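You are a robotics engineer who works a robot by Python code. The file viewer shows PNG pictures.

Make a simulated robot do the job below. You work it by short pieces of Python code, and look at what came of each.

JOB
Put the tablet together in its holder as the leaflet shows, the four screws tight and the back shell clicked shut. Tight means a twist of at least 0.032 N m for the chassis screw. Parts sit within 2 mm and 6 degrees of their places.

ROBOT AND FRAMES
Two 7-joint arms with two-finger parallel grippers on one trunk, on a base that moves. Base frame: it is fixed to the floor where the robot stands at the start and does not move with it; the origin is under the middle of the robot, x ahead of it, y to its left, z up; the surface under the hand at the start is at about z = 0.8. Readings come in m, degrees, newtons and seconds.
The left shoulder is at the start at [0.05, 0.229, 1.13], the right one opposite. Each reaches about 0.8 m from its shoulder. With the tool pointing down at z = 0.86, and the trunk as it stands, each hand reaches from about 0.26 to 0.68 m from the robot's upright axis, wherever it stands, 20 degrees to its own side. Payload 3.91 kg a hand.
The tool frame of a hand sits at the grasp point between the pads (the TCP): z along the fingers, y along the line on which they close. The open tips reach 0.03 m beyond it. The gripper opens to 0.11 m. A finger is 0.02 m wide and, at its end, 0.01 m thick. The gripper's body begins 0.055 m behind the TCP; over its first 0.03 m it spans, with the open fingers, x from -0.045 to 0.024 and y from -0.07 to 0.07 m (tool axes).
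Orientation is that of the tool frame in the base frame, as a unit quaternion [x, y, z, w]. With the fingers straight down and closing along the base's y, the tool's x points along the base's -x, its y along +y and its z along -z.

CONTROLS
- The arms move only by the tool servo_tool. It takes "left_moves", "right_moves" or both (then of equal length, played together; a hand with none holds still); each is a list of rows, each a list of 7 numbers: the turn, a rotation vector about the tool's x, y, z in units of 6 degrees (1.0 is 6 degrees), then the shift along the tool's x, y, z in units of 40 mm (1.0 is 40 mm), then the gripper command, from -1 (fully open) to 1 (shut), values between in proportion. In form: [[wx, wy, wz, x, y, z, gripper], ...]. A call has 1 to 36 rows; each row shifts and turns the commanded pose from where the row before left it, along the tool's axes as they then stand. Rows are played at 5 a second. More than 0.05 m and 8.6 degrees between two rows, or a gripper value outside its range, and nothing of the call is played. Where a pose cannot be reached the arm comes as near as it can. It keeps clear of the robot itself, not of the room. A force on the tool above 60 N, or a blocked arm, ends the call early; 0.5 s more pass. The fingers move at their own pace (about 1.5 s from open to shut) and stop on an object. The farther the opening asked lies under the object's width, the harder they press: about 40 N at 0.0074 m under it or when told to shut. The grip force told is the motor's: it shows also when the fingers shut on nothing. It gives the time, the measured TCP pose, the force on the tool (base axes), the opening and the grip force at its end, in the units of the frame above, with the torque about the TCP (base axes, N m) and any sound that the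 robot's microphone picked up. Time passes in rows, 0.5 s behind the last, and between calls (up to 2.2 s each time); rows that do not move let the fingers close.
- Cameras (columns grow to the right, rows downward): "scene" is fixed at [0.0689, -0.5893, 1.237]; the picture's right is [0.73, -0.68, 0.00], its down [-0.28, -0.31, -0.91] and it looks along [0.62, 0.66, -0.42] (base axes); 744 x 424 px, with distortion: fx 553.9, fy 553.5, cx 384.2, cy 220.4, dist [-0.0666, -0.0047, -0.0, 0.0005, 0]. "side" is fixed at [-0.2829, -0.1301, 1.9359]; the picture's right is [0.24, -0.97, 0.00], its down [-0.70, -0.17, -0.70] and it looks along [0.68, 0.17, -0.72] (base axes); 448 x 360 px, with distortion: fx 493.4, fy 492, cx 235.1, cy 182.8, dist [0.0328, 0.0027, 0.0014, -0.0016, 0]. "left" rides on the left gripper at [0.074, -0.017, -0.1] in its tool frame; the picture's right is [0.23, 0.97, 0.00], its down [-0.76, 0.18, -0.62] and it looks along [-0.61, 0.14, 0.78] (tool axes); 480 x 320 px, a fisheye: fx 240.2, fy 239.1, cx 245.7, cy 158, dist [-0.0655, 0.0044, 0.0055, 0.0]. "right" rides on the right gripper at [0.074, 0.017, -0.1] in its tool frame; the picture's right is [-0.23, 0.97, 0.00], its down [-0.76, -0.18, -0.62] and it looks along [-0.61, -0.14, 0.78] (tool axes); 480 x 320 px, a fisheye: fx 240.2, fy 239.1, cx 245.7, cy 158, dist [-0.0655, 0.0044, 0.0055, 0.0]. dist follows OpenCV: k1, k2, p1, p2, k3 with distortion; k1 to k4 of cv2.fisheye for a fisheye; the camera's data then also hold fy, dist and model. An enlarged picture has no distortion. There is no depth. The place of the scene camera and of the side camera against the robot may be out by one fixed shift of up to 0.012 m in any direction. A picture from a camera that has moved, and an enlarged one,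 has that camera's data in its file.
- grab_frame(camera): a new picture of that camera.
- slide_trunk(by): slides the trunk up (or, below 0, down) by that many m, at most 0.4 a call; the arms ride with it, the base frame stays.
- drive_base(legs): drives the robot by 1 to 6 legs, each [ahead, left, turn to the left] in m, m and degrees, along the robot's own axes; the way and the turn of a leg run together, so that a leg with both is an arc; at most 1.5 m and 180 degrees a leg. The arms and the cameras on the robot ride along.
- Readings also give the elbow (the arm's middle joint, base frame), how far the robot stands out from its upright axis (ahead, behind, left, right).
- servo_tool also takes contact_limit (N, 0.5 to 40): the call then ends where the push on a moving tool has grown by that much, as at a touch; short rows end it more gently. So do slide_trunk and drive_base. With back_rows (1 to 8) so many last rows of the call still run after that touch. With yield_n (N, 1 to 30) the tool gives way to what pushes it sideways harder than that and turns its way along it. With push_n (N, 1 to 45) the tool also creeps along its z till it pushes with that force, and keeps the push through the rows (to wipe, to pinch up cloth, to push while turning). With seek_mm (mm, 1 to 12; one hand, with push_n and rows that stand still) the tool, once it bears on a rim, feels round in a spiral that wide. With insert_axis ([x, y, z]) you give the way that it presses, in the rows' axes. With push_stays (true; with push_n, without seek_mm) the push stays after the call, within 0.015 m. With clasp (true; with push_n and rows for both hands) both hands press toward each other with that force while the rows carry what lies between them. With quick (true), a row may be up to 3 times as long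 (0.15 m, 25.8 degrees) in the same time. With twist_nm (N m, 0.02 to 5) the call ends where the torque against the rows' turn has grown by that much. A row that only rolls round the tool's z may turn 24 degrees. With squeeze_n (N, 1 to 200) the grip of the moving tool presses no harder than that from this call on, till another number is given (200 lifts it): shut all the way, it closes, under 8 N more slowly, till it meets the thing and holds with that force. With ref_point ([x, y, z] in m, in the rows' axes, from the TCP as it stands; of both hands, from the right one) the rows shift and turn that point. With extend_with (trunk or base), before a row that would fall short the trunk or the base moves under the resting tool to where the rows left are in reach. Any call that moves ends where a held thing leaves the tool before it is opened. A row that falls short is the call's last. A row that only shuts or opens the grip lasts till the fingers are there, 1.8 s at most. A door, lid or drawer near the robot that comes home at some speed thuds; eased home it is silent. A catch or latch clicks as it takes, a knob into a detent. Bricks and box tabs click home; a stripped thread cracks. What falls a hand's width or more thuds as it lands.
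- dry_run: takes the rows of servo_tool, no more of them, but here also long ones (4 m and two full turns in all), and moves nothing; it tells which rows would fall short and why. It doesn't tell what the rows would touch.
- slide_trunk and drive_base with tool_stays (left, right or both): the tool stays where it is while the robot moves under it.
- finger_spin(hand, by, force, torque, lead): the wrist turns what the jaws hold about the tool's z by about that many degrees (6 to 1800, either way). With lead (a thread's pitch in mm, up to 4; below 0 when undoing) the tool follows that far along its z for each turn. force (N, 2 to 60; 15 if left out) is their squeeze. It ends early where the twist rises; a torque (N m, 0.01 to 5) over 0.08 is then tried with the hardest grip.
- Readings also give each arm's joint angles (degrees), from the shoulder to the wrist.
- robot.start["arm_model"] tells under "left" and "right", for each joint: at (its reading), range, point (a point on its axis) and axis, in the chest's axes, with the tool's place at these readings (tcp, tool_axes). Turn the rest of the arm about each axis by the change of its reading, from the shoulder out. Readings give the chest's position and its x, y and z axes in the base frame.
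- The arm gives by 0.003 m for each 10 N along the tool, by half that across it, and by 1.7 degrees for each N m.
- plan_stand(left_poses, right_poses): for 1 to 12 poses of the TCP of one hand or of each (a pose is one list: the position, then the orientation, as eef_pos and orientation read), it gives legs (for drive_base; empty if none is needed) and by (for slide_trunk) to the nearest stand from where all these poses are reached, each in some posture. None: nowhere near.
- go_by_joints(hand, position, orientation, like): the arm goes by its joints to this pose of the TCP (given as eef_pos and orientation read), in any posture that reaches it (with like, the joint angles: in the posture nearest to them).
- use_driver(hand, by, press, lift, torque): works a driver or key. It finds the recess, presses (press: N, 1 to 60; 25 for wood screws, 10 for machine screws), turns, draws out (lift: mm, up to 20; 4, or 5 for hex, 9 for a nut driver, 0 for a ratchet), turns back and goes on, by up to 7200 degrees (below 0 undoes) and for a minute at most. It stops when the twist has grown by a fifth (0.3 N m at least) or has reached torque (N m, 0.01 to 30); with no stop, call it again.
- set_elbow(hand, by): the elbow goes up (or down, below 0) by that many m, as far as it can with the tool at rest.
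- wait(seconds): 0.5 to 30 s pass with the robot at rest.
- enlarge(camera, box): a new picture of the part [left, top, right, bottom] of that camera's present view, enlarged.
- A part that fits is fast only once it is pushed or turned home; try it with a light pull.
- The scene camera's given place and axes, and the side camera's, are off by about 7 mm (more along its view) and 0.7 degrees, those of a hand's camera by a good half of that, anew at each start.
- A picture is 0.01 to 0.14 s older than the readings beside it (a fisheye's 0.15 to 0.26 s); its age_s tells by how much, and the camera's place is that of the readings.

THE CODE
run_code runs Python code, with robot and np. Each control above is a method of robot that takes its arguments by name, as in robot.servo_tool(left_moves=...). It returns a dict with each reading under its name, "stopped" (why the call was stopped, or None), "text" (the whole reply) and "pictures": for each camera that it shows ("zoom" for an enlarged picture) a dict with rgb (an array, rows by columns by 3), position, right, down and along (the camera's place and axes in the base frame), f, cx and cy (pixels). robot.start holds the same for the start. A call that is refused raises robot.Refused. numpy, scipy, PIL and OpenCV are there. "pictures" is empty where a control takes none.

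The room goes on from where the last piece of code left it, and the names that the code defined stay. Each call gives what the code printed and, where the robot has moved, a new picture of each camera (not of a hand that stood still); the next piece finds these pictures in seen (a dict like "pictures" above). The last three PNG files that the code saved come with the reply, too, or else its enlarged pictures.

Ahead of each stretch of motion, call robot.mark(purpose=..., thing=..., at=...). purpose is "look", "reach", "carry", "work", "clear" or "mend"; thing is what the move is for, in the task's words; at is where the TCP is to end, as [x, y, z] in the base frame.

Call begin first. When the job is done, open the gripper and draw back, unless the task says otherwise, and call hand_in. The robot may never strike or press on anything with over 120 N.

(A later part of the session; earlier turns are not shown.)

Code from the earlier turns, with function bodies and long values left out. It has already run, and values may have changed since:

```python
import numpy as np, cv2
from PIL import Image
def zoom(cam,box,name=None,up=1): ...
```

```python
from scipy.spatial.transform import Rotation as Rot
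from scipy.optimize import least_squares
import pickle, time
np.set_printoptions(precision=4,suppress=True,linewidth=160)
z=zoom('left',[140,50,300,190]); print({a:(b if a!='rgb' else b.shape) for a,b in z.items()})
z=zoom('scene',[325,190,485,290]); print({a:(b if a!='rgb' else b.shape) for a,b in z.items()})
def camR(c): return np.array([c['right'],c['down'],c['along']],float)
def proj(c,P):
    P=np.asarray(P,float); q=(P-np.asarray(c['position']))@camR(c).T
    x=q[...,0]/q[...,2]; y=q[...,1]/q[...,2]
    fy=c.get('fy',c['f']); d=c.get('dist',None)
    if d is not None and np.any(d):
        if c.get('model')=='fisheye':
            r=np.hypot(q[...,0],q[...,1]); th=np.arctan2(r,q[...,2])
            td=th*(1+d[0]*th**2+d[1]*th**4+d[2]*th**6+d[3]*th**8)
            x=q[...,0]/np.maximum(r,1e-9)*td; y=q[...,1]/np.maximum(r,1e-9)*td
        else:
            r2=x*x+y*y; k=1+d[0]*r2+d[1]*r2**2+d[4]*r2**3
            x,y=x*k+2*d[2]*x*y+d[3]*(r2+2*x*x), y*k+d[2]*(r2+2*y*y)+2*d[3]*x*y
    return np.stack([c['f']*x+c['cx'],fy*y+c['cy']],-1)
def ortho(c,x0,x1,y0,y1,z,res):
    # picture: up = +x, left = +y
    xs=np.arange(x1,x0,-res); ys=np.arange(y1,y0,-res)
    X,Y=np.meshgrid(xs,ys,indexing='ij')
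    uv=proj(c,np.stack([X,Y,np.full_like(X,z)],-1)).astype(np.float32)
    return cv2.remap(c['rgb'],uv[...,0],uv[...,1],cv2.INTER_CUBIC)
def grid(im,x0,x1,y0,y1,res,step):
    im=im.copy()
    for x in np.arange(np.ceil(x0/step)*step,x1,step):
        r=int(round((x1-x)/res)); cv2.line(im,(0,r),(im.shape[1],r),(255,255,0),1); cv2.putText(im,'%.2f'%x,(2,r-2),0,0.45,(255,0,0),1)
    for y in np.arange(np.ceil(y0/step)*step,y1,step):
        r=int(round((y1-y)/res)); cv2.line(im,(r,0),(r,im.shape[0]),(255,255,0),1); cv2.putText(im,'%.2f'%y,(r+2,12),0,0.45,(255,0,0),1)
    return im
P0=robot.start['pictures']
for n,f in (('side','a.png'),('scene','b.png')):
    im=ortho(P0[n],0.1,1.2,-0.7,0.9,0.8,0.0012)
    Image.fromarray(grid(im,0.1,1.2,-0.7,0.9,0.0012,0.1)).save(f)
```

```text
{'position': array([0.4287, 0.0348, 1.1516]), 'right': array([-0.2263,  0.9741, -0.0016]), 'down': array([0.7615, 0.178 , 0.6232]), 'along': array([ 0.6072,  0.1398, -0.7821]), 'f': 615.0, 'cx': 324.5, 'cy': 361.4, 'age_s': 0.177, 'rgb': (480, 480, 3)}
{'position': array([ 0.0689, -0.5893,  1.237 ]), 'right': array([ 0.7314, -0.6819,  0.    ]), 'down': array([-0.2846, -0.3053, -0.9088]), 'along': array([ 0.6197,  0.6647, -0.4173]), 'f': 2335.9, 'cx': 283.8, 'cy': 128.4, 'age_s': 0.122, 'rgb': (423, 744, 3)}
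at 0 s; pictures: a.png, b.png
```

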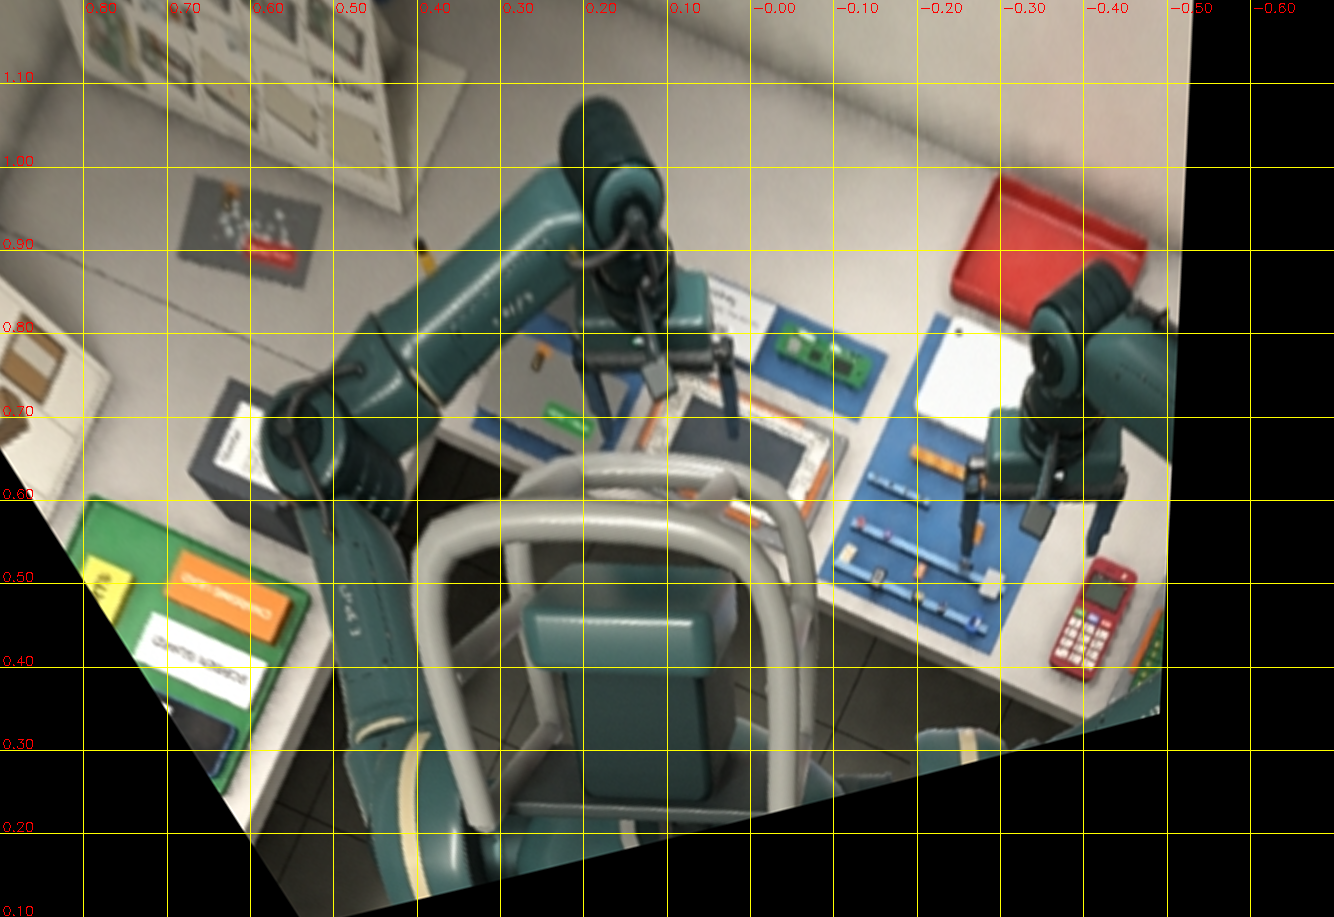

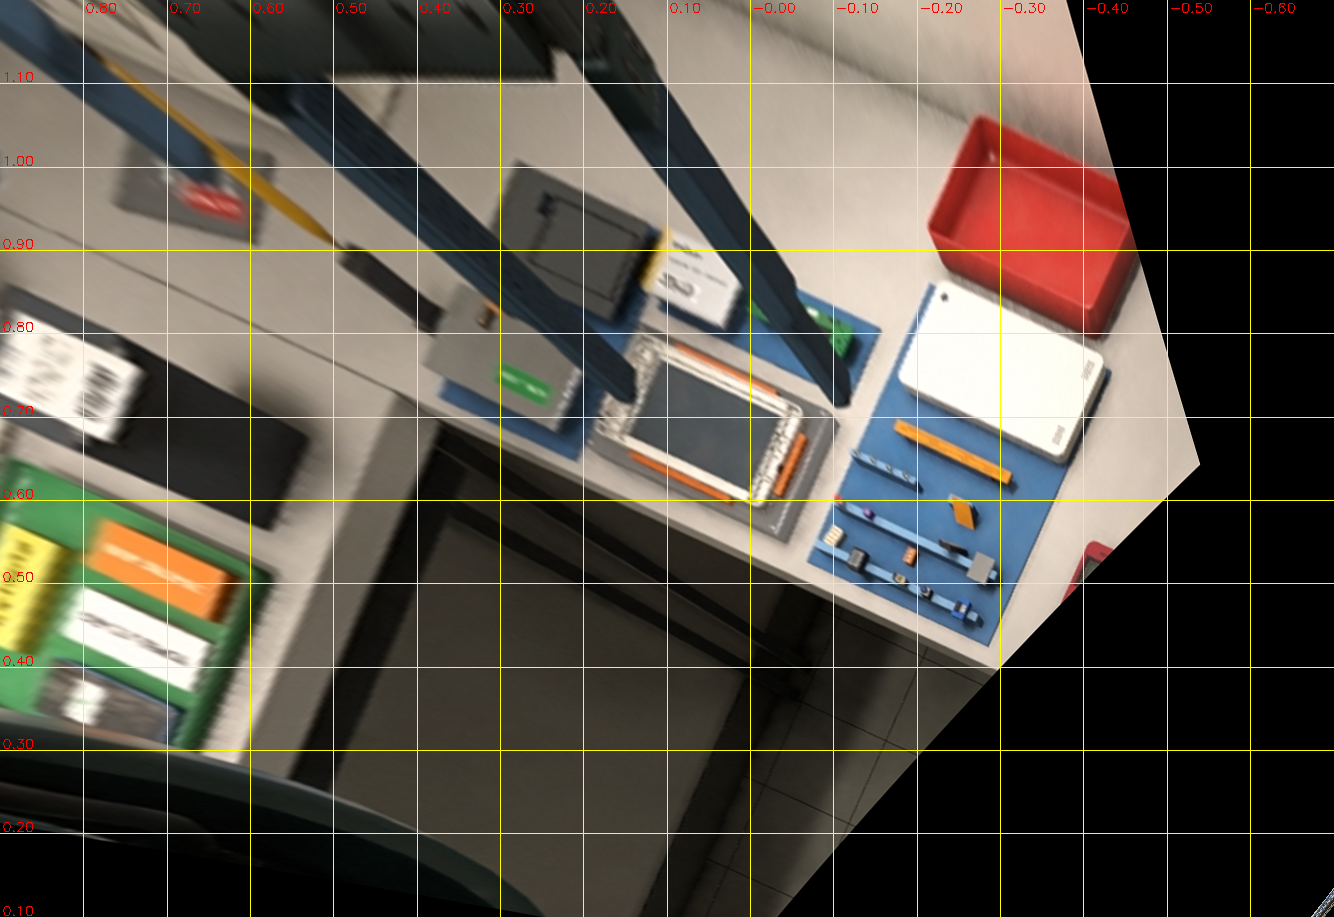

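```python
t=time.time()
zoom('scene',[420,200,544,271],'a.png',1.5)
zoom('scene',[325,160,449,231],'b.png',1.5)
zoom('side',[150,70,225,130],'c.png',2)
print(time.time()-t)
```

```text
2.834792375564575
at 0 s; pictures: a.png, b.png, c.png
```

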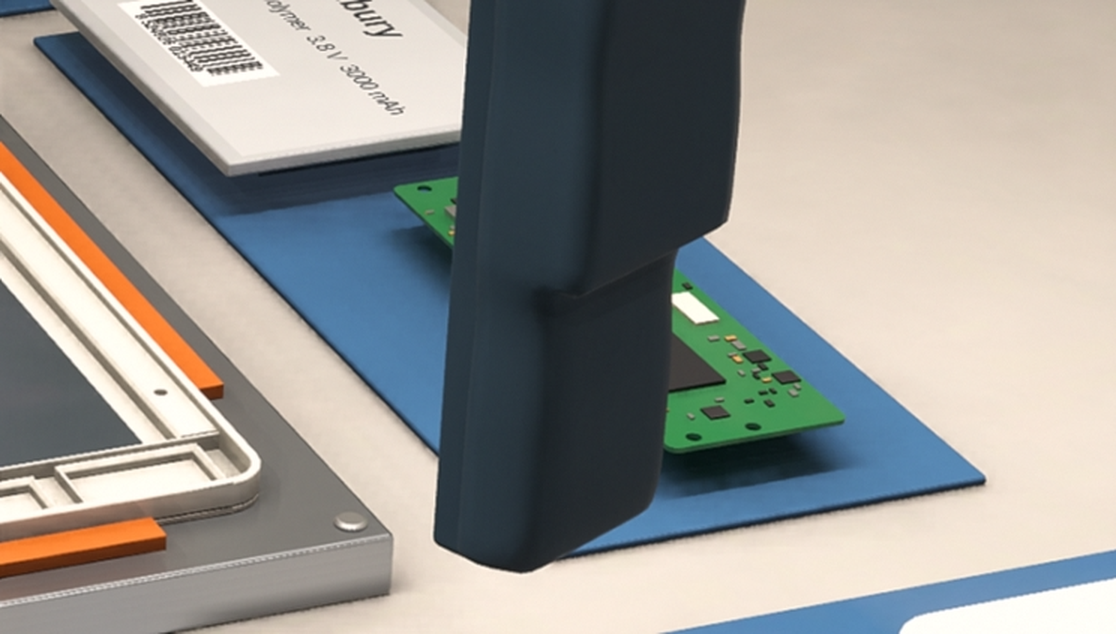

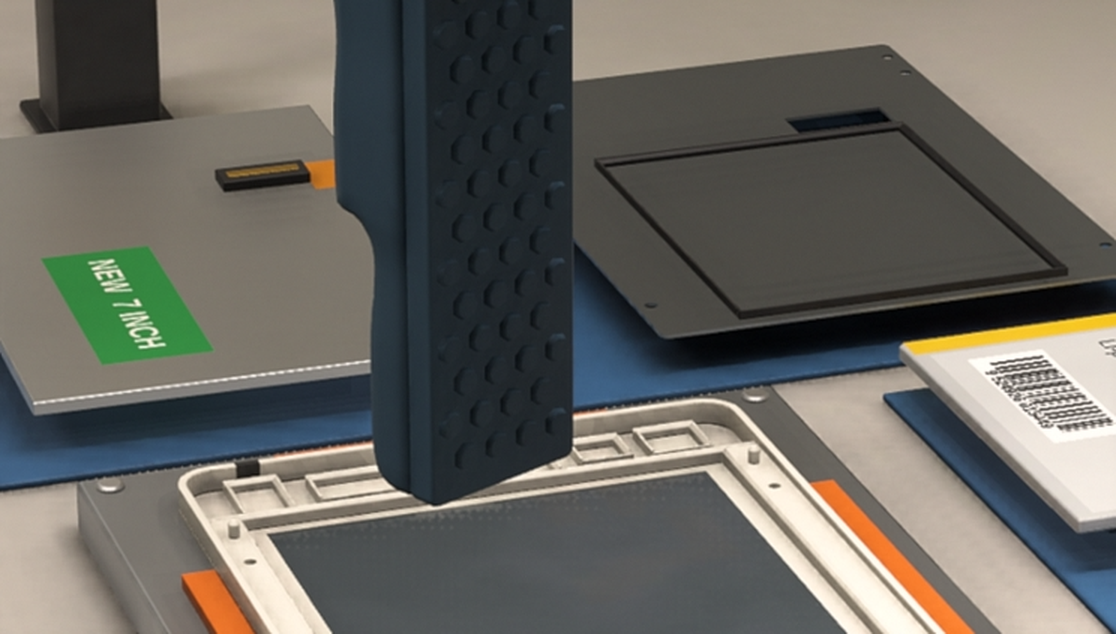

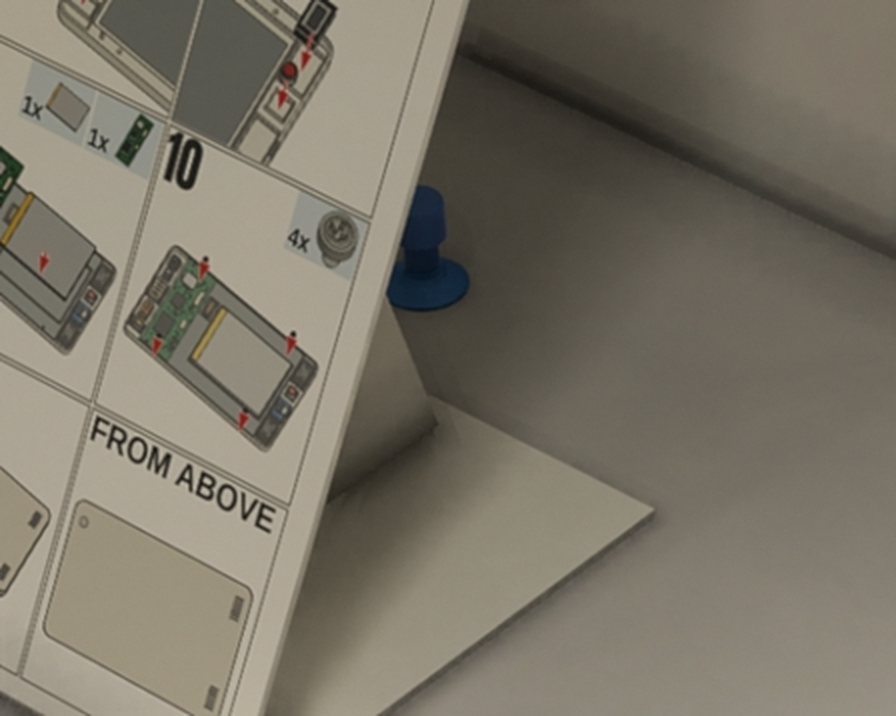

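```python
def unproj(c,uv):
    uv=np.asarray(uv,float); fy=c.get('fy',c['f']); d=c.get('dist',None)
    x=(uv[...,0]-c['cx'])/c['f']; y=(uv[...,1]-c['cy'])/fy
    if d is not None and np.any(d):
        if c.get('model')=='fisheye':
            td=np.hypot(x,y); th=td.copy()
            for i in range(12): th=td/(1+d[0]*th**2+d[1]*th**4+d[2]*th**6+d[3]*th**8)
            s=np.sin(th)/np.maximum(td,1e-12); q=np.stack([x*s,y*s,np.cos(th)],-1)
        else:
            x0,y0=x.copy(),y.copy()
            for i in range(12):
                r2=x*x+y*y; k=1+d[0]*r2+d[1]*r2**2+d[4]*r2**3
                x,y=(x0-2*d[2]*x*y-d[3]*(r2+2*x*x))/k,(y0-d[2]*(r2+2*y*y)-2*d[3]*x*y)/k
            q=np.stack([x,y,np.ones_like(x)],-1)
    else: q=np.stack([x,y,np.ones_like(x)],-1)
    q=q/np.linalg.norm(q,axis=-1,keepdims=True)
    return q@camR(c)
def onplane(c,uv,z):
    d=unproj(c,uv); p=np.asarray(c['position']); return p+d*((z-p[2])/d[...,2])[...,None]
TILE={'scene':(124,70),'side':(74,60),'left':(80,80),'right':(80,80)}
LAST=dict(robot.start)
def mosaic(cam,boxes,S=6):
    g=robot.grab_frame(camera=cam)['pictures'][cam]
    H,W=g['rgb'].shape[:2]
    c={k:v for k,v in g.items() if k!='rgb'}
    c['f']=g['f']*S; c['fy']=g['fy']*S; c['cx']=(g['cx']+.5)*S-.5; c['cy']=(g['cy']+.5)*S-.5
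    big=cv2.resize(g['rgb'],(W*S,H*S),interpolation=cv2.INTER_CUBIC); ok=np.zeros((H*S,W*S),bool)
    tw,th=TILE[cam]
    if np.ndim(boxes)==1: boxes=[boxes]
    ident=dict(position=np.zeros(3),right=np.array([1.,0,0]),down=np.array([0,1.,0]),along=np.array([0,0,1.]))
    for box in boxes:
        l,t,r,b=[int(round(v)) for v in box]; l=max(l,0);t=max(t,0);r=min(r,W);b=min(b,H)
        nx=max(1,int(np.ceil((r-l)/(tw-2)))); ny=max(1,int(np.ceil((b-t)/(th-2))))
        xs=np.linspace(l,r,nx+1); ys=np.linspace(t,b,ny+1)
        for i in range(nx):
            for j in range(ny):
                x0=int(np.clip(round((xs[i]+xs[i+1]-tw)/2),0,W-tw)); y0=int(np.clip(round((ys[j]+ys[j+1]-th)/2),0,H-th))
                if ok[int(ys[j]*S):int(ys[j+1]*S),int(xs[i]*S):int(xs[i+1]*S)].all(): continue
                z=zoom(cam,[x0,y0,x0+tw,y0+th])
                U,V=np.meshgrid(np.arange(x0*S,(x0+tw)*S),np.arange(y0*S,(y0+th)*S))
                ray=unproj({**c,**ident},np.stack([U,V],-1))
                uv=proj({**z,**ident},ray).astype(np.float32)
                h,w=z['rgb'].shape[:2]
                m=(uv[...,0]>1)&(uv[...,0]<w-2)&(uv[...,1]>1)&(uv[...,1]<h-2)
                im=cv2.remap(z['rgb'],uv[...,0],uv[...,1],cv2.INTER_CUBIC)
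                sl=(slice(y0*S,(y0+th)*S),slice(x0*S,(x0+tw)*S))
                m&=~ok[sl]
                big[sl][m]=im[m]; ok[sl]|=m
    c['rgb']=big; c['ok']=ok; c['cam']=cam; c['time']=LAST['time']
    if cam in('left','right'):
        c['eef']=np.array(LAST[cam+'_eef_pos']); c['quat']=np.array(LAST[cam+'_orientation']); c['width']=LAST[cam+'_width']
    return c
V={}
t=time.time()
V['sc0']=mosaic('scene',[[295,90,540,300],[365,225,744,415]])
V['si0']=mosaic('side',[[160,135,330,255],[285,160,448,330]])
V['l0']=mosaic('left',[[25,0,190,170],[130,50,350,225]])
V['r0']=mosaic('right',[[130,60,480,215]])
print(time.time()-t)
print(robot.start['left_eef_pos'],robot.start['left_orientation'])
Image.fromarray(V['l0']['rgb'][0:1400,100:2200]).resize((1400,933)).save('a.png')
```

```text
55.748875856399536
[0.5004, 0.0527, 1.0501] [0.0, 1.0, 0.0, -0.001]
at 0 s; pictures: a.png
```

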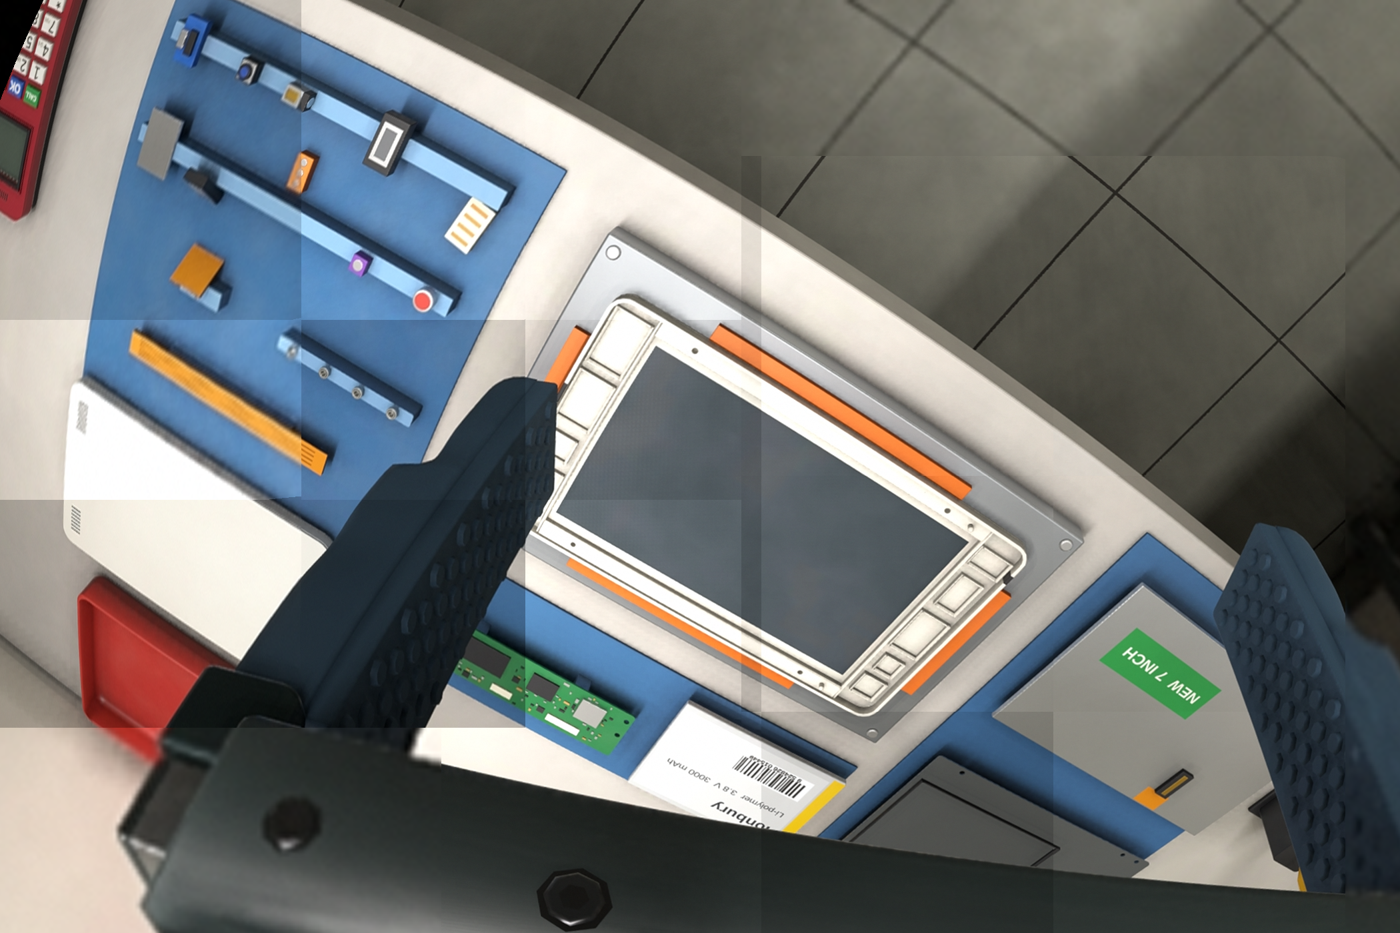

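```python
PSI=np.radians(-23.4)
def Rz(a): return np.array([[np.cos(a),-np.sin(a),0],[np.sin(a),np.cos(a),0],[0,0,1]])
def T2B(p): return np.asarray(p,float)@Rz(PSI).T/1000.   # table axes in mm -> base m
def B2T(p): return np.asarray(p,float)@Rz(PSI)*1000.
def orthoT(c,a0,a1,b0,b1,z,res,step=None,lines=True):
    A,B=np.meshgrid(np.arange(a1,a0,-res),np.arange(b1,b0,-res),indexing='ij')
    uv=proj(c,T2B(np.stack([A,B,np.full_like(A,z,dtype=float)],-1))).astype(np.float32)
    im=cv2.remap(c['rgb'],uv[...,0],uv[...,1],cv2.INTER_CUBIC)
    if step:
        ov=im.copy()
        for x in np.arange(np.ceil(a0/step)*step,a1,step):
            r=int(round((a1-x)/res)); cv2.line(ov,(0,r),(im.shape[1] if lines else 10,r),(255,255,0),1)
        for y in np.arange(np.ceil(b0/step)*step,b1,step):
            r=int(round((b1-y)/res)); cv2.line(ov,(r,0),(r,im.shape[0] if lines else 10),(255,255,0),1)
        im=cv2.addWeighted(ov,0.4,im,0.6,0)
        for x in np.arange(np.ceil(a0/step)*step,a1,step):
            r=int(round((a1-x)/res)); cv2.putText(im,'%g'%x,(2,r+4),0,0.42,(255,0,0),1)
        for y in np.arange(np.ceil(b0/step)*step,b1,step):
            r=int(round((b1-y)/res)); cv2.putText(im,'%g'%y,(r-12,12),0,0.42,(255,0,0),1)
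    return im
def save(im,n): Image.fromarray(im).save(n)
save(orthoT(V['l0'],470,880,-130,640,800,0.55,50),'a.png')
save(orthoT(V['sc0'],470,880,-130,640,800,0.55,50),'b.png')
save(orthoT(V['r0'],470,880,-130,640,800,0.55,50),'c.png')
```

```text
at 0 s; pictures: a.png, b.png, c.png
```

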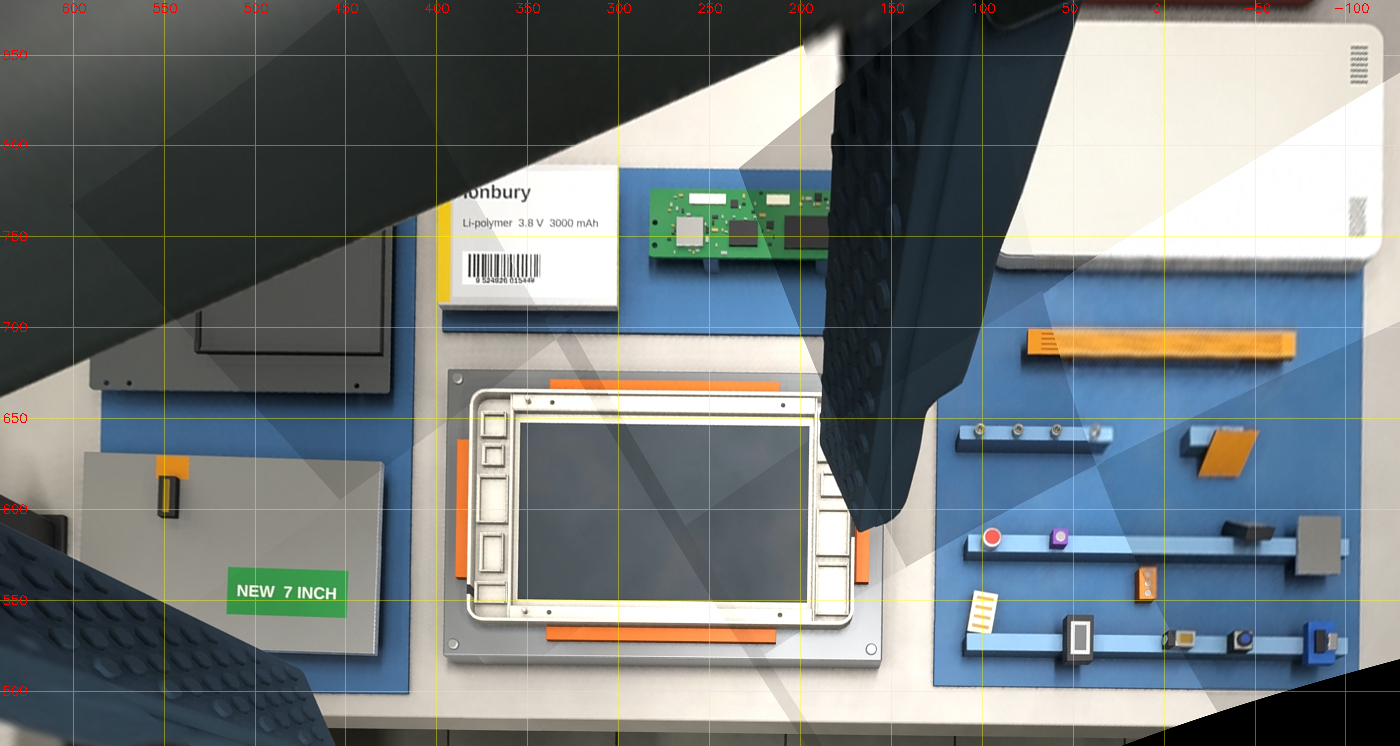

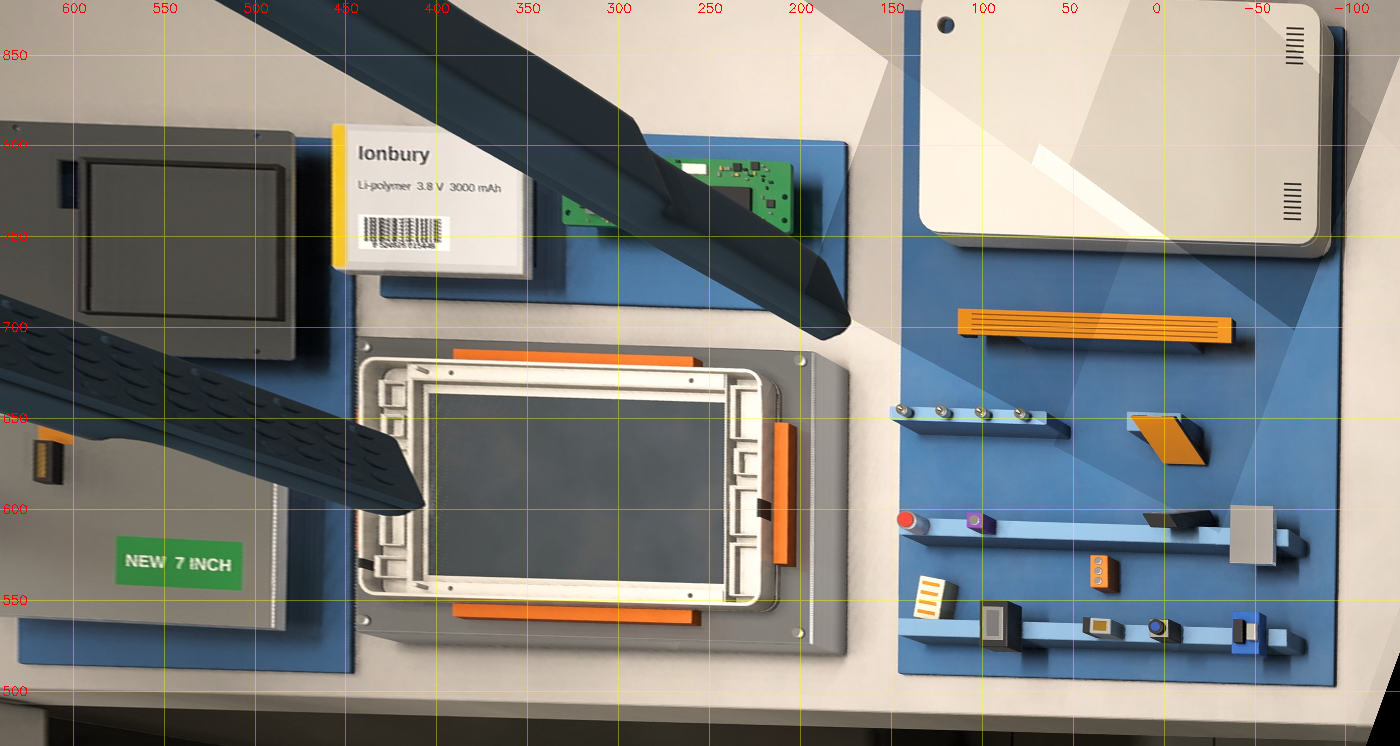

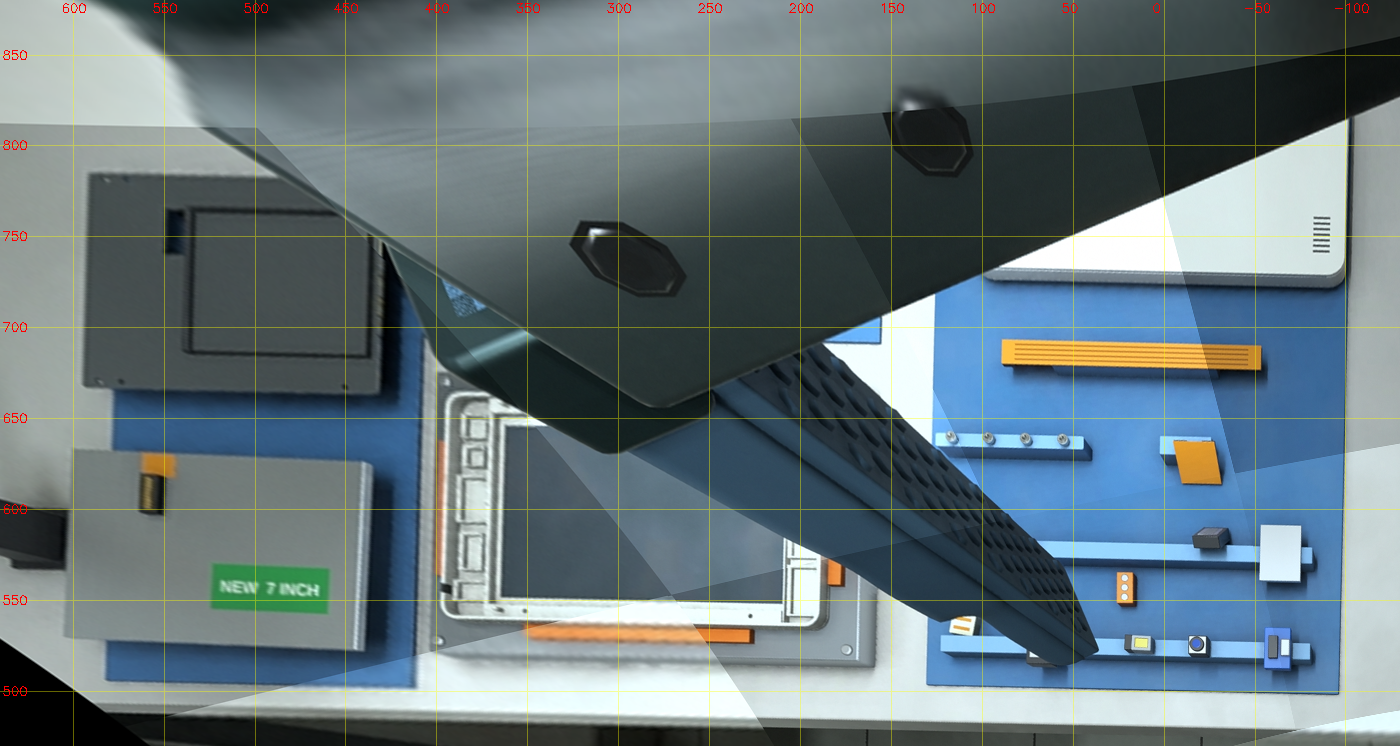

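```python
OBS={}  # (view,point)->uv in the view's hi-res pixels
def pick(view,d,a1,b1,z,res,cam=None):
    for k,(u,v) in d.items():
        OBS[(view,k)]=proj(cam or V[view],T2B([a1-v*res,b1-u*res,z]))
pick('l0',dict(m1NL=(934,685),m1NR=(1360,690),m2NR=(409,693),m3NL=(443,332),rvNR=(871,649),rvNL=(453,644),rvFL=(458,379),hNL=(549,612),hNR=(780,615),hFL=(552,402),hFR=(783,405),
  lb1=(228,567),lb2=(348,571),lb3=(346,618),lb4=(226,614),s1=(980,429),s2=(1018,429),s3=(1056,430),red=(992,537),pur=(1060,537),cam=(1245,638),chNR=(357,386)),880,640,800,.55)
pick('sc0',dict(m1NL=(898,673),m1NR=(1336,686),m2NR=(354,673),m3NL=(381,296),m3NR=(844,311),rvNR=(798,632),rvNL=(366,621),rvFL=(367,346),hNL=(451,588),hNR=(690,595),hFL=(454,373),hFR=(691,381),
  lb1=(116,537),lb2=(243,542),lb3=(242,590),lb4=(115,584),s1=(903,410),s2=(942,411),s3=(981,412),s4=(1021,413),red=(906,520),pur=(975,520),cam=(1156,627),chNR=(257,351)),880,640,800,.55)
pick('r0',dict(m1NL=(927,685),m1NR=(1339,694),m2NR=(416,688),m3NR=(881,344),rvNR=(847,650),rvNL=(440,641),rvFL=(446,382),hNL=(527,611),hNR=(750,616),
  lb1=(212,564),lb2=(329,569),lb3=(328,614),lb4=(211,608),s1=(951,438),s2=(989,439),s3=(1026,440),s4=(1063,440),cam=(1197,644),chNR=(345,386)),880,640,800,.55)
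save(orthoT(V['si0'],470,880,-130,640,800,0.55,50),'a.png')
print(B2T(onplane(P0['side'],[185.7,93.8],0.8)))
```

```text
[934.6295 885.9589 800.    ]
at 0 s; pictures: a.png
```

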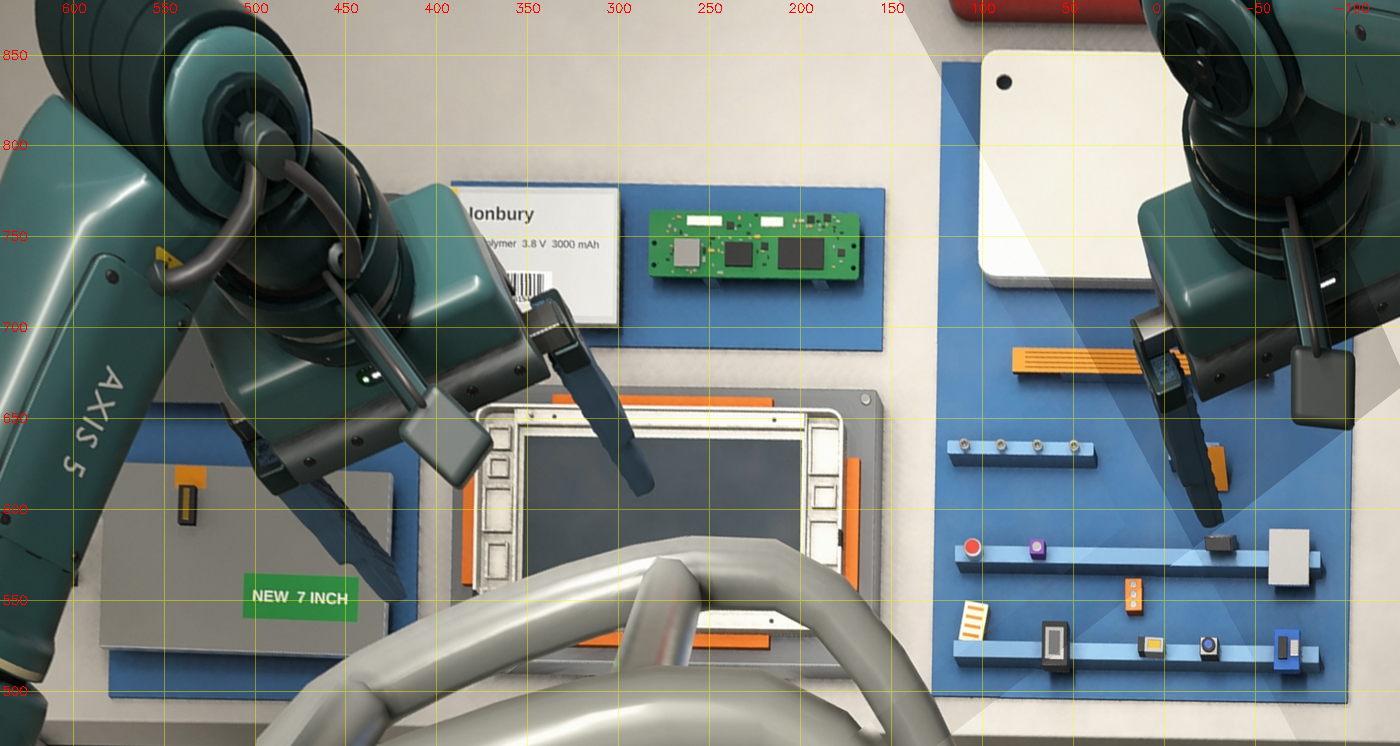

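```python
pick('si0',dict(m1NL=(932,695),m1NR=(1348,703),m3NR=(882,350),rvFR=(866,399),hNR=(771,621),hFL=(555,416),hFR=(774,419),
  lb1=(244,573),lb2=(358,577),lb3=(357,622),lb4=(243,617),s1=(964,443),s2=(1001,444),s3=(1037,445),s4=(1074,445),red=(973,547),pur=(1037,546),cam=(1209,644),m3FR=(885,188),shH=(1004,82)),880,640,800,.55)
pick('sc0',dict(rvFR=(800,360),m3FR=(847,142),shH=(946,24)),880,640,800,.55)
CAL={k:np.zeros(6) for k in('scene','side','left','right')}   # camera-frame corrections: rotvec (rad), shift (m)
DV={}   # per-view pose noise of hand cameras
def apply6(c,d):
    R=camR(c); c=dict(c)
    c['position']=np.asarray(c['position'])+d[3:]@R
    R2=Rot.from_rotvec(d[:3]).as_matrix().T@R
    c['right'],c['down'],c['along']=R2
    return c
def C(view,cal=None,dv=None):
    c=V[view] if isinstance(view,str) else view
    cal=CAL if cal is None else cal; dv=DV if dv is None else dv
    c=apply6(c,cal[c['cam']])
    if isinstance(view,str) and view in dv: c=apply6(c,dv[view])
    return c
def tri(cs,uvs):
    A=np.zeros((3,3));b=np.zeros(3)
    for c,uv in zip(cs,uvs):
        d=unproj(c,uv); M=np.eye(3)-np.outer(d,d); A+=M; b+=M@c['position']
    return np.linalg.solve(A,b)
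PT={}
from scipy.sparse import lil_matrix
def BA(sig=1.0,verbose=True,extra=None,sp=0.0004,sr=0.0012):
    names=sorted({k for v,k in OBS if sum(1 for (v2,k2) in OBS if k2==k)>=2})
    views=sorted({v for v,k in OBS if k in names}); hv=[v for v in views if V[v]['cam'] in('left','right')]
    cams=['scene','side','left','right']
    for n in names:
        if n not in PT:
            vs=[v for v in views if (v,n) in OBS]; PT[n]=tri([C(v) for v in vs],[OBS[(v,n)] for v in vs])
    x0=np.concatenate([CAL[c] for c in cams]+[DV.get(v,np.zeros(6)) for v in hv]+[PT[n] for n in names])
    idx={v:[i for i,n in enumerate(names) if (v,n) in OBS] for v in views}
    ob={v:np.array([OBS[(v,names[i])] for i in idx[v]]) for v in views}
    def unpack(x):
        cal={c:x[6*i:6*i+6] for i,c in enumerate(cams)}; dv={v:x[24+6*i:30+6*i] for i,v in enumerate(hv)}
        return cal,dv,x[24+6*len(hv):].reshape(-1,3)
    def res(x):
        cal,dv,P=unpack(x); r=[]
        for v in views: r.append(((proj(C(v,cal,dv),P[idx[v]])-ob[v])/sig).ravel())
        for c in cams:
            s=np.array([.012]*3+[.009]*3) if c in('scene','side') else np.array([.005]*3+[.0025]*3)
            r.append(cal[c]/s)
        for v in hv: r.append(dv[v]/np.array([sr]*3+[sp]*3))
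        if extra: r.append(extra(cal,dv,dict(zip(names,P))))
        return np.concatenate(r)
    s=least_squares(res,x0,x_scale=1e-3,loss='soft_l1',f_scale=2.0,max_nfev=40)
    cal,dv,P=unpack(s.x); CAL.update(cal); DV.update(dv); PT.update(dict(zip(names,P)))
    if verbose:
        for c in cams: print(c,np.degrees(CAL[c][:3]).round(2),(CAL[c][3:]*1e3).round(2))
        for v in views:
            e=np.linalg.norm(proj(C(v),P[idx[v]])-ob[v],axis=1)
            print(v,len(e),'rms %.2f'%np.sqrt((e**2).mean()),[(names[idx[v][i]],round(e[i],1)) for i in np.argsort(-e)[:3]], (np.degrees(DV[v][:3]).round(2),(DV[v][3:]*1e3).round(2)) if v in DV else '')
    return s
s=BA(1.5)
for n in PT: print(n,B2T(PT[n]).round(1))
```

```text
scene [-0.65 -0.41  0.19] [ 2.95  0.51 14.68]
side [ 0.02 -0.15  0.23] [ 4.28 -5.54  1.01]
left [-0.28  0.01  0.35] [ 0.78 -1.41  4.24]
right [-0.13  0.07 -0.18] [-1.63  1.01 -5.65]
l0 22 rms 0.64 [('m1NR', np.float64(1.3)), ('pur', np.float64(1.3)), ('lb4', np.float64(1.0))] (array([-0.01,  0.  ,  0.02]), array([ 0.02, -0.04,  0.08]))
r0 19 rms 0.69 [('chNR', np.float64(1.3)), ('lb4', np.float64(1.1)), ('lb2', np.float64(1.0))] (array([-0.01,  0.  , -0.01]), array([-0.04,  0.03, -0.1 ]))
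sc0 27 rms 0.51 [('lb1', np.float64(0.9)), ('m3NL', np.float64(0.8)), ('pur', np.float64(0.8))] 
si0 20 rms 0.53 [('hFR', np.float64(0.9)), ('cam', np.float64(0.9)), ('lb4', np.float64(0.9))] 
cam [518.7 -24.7 819.1]
chNR [657.4 435.2 813.5]
hFL [645.3 331.3 816.2]
hFR [642.1 211.4 817. ]
hNL [536.2 333.3 816.5]
hNR [533.7 213.5 816.7]
lb1 [560.8 501.  816.2]
lb2 [558.7 438.8 815.7]
lb3 [534.5 439.9 815.5]
lb4 [536.9 502.2 816. ]
m1NL [502.  130.8 801.9]
m1NR [497.8 -98.2 800.8]
m2NR [499.8 416.  800.8]
m3FR [781.3 156.5 800.8]
m3NL [695.9 396.1 802.1]
m3NR [692.2 158.  801.3]
pur [572.9  68.7 817.1]
red [572.8 103.7 817.1]
rvFL [661.4 382.5 812.3]
rvFR [656.7 163.1 812.7]
rvNL [521.6 385.8 812. ]
rvNR [517.5 165.9 812.5]
s1 [630.7 109.  814.3]
s2 [630.5  89.1 814.3]
s3 [630.1  69.3 814.2]
s4 [630.1  49.3 814. ]
shH [828.5  87.5 812.8]
at 0 s; pictures: none, as the robot has not moved
```

```python
d=PT['rvNL']-PT['rvNR']+PT['rvFL']-PT['rvFR']
PSI=np.arctan2(d[1],d[0])-np.pi/2; print(np.degrees(PSI))
for n in ('rvNL','rvNR','rvFL','rvFR','hNL','hNR','hFL','hFR','chNR','shH'): print(n,B2T(PT[n]).round(1))
save(orthoT(C('sc0'),630,790,420,620,813.5,0.16,10),'a.png')
save(orthoT(C('sc0'),705,855,-100,130,812.8,0.18,10),'b.png')
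save(orthoT(C('l0'),505,660,175,395,816.5,0.17,10,lines=False),'c.png')
```

```text
-24.54762293122187
rvNL [513.8 396.2 812. ]
rvNR [514.1 176.3 812.5]
rvFL [653.6 395.7 812.3]
rvFR [653.3 176.2 812.7]
hNL [529.4 344.  816.5]
hNR [529.3 224.1 816.7]
hFL [638.6 344.2 816.2]
hFR [637.7 224.2 817. ]
chNR [648.5 448.2 813.5]
shH [826.6 104.  812.8]
at 0 s; pictures: a.png, b.png, c.png
```

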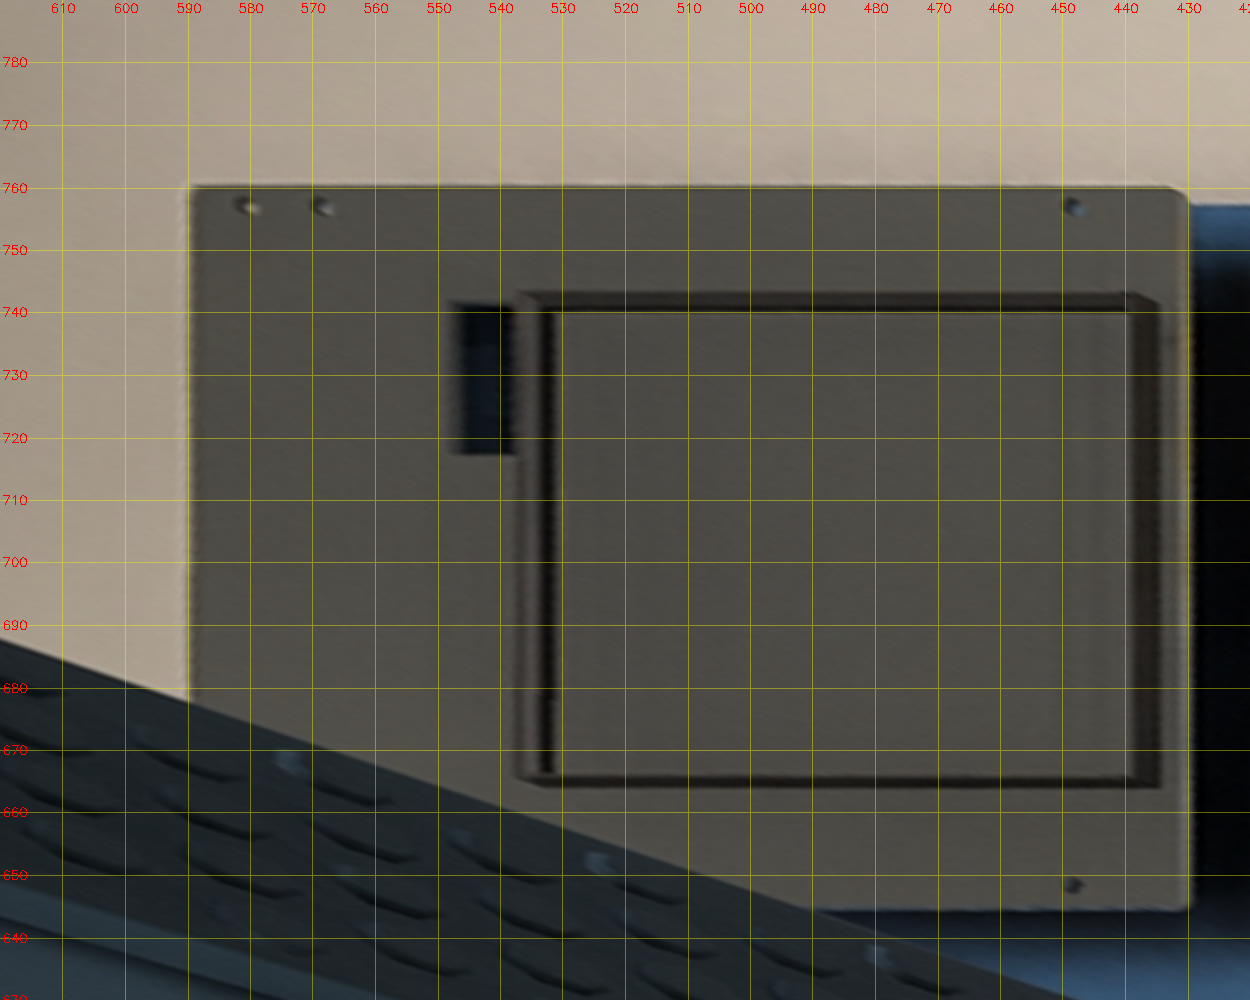

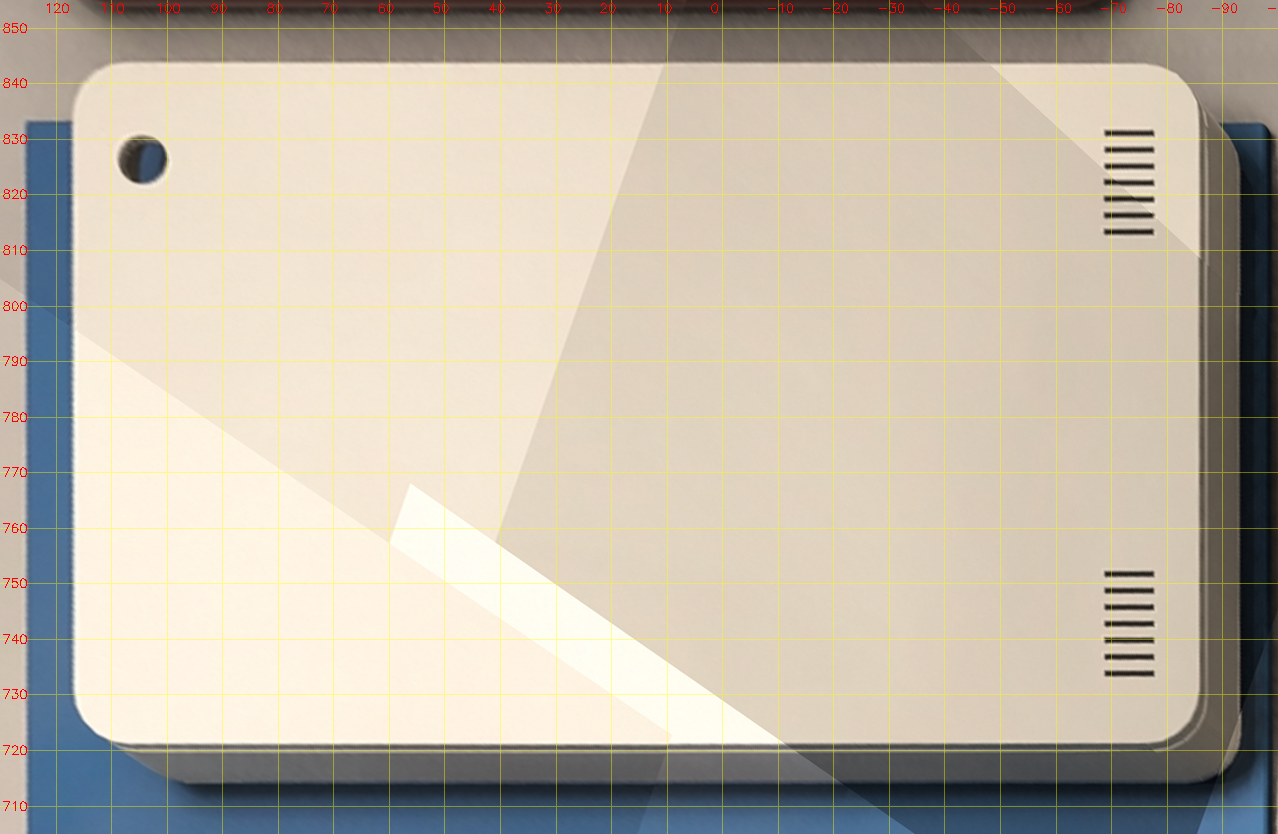

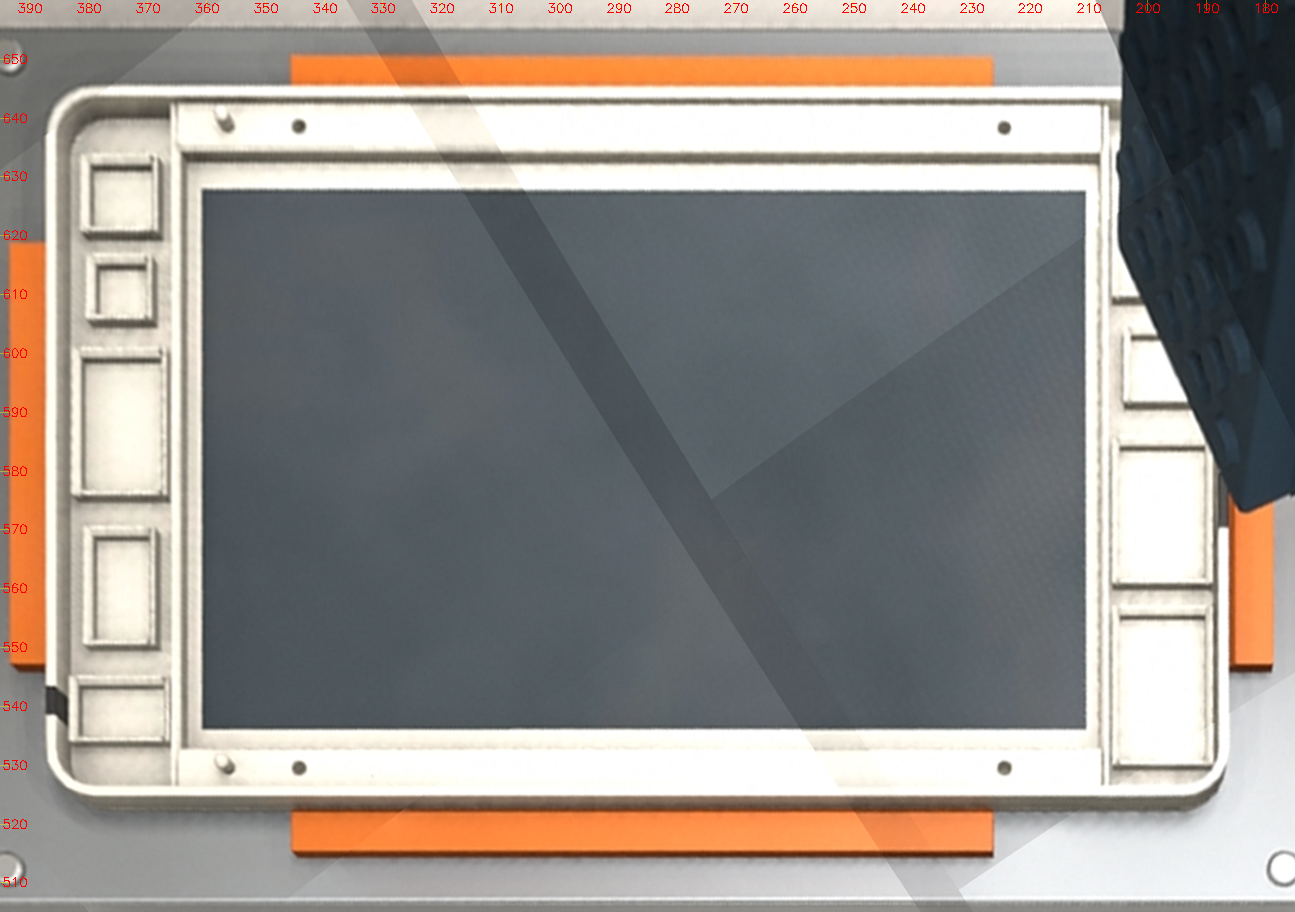

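```python
V['leaf']=mosaic('side',[85,12,200,140])
src=np.float32([[128,22],[363,124],[299,357],[80,233]])
zz=zoom('side',[85,10,200,140])
srcH=proj(V['leaf'],zz['position']+unproj(zz,src)).astype(np.float32)
Hm=cv2.getPerspectiveTransform(srcH,np.float32([[0,0],[2600,0],[2600,2300],[0,2300]]))
LEAF=cv2.warpPerspective(V['leaf']['rgb'],Hm,(2600,2300),flags=cv2.INTER_CUBIC)
LEAF=np.clip(LEAF.astype(float)*1.35,0,255).astype(np.uint8)
save(LEAF[250:950,500:2600],'a.png'); save(LEAF[900:1620,0:2600],'b.png'); save(cv2.resize(LEAF[1540:2250,50:1100],None,fx=1.4,fy=1.4,interpolation=cv2.INTER_CUBIC),'c.png')
```

```text
at 0 s; pictures: c.png
```

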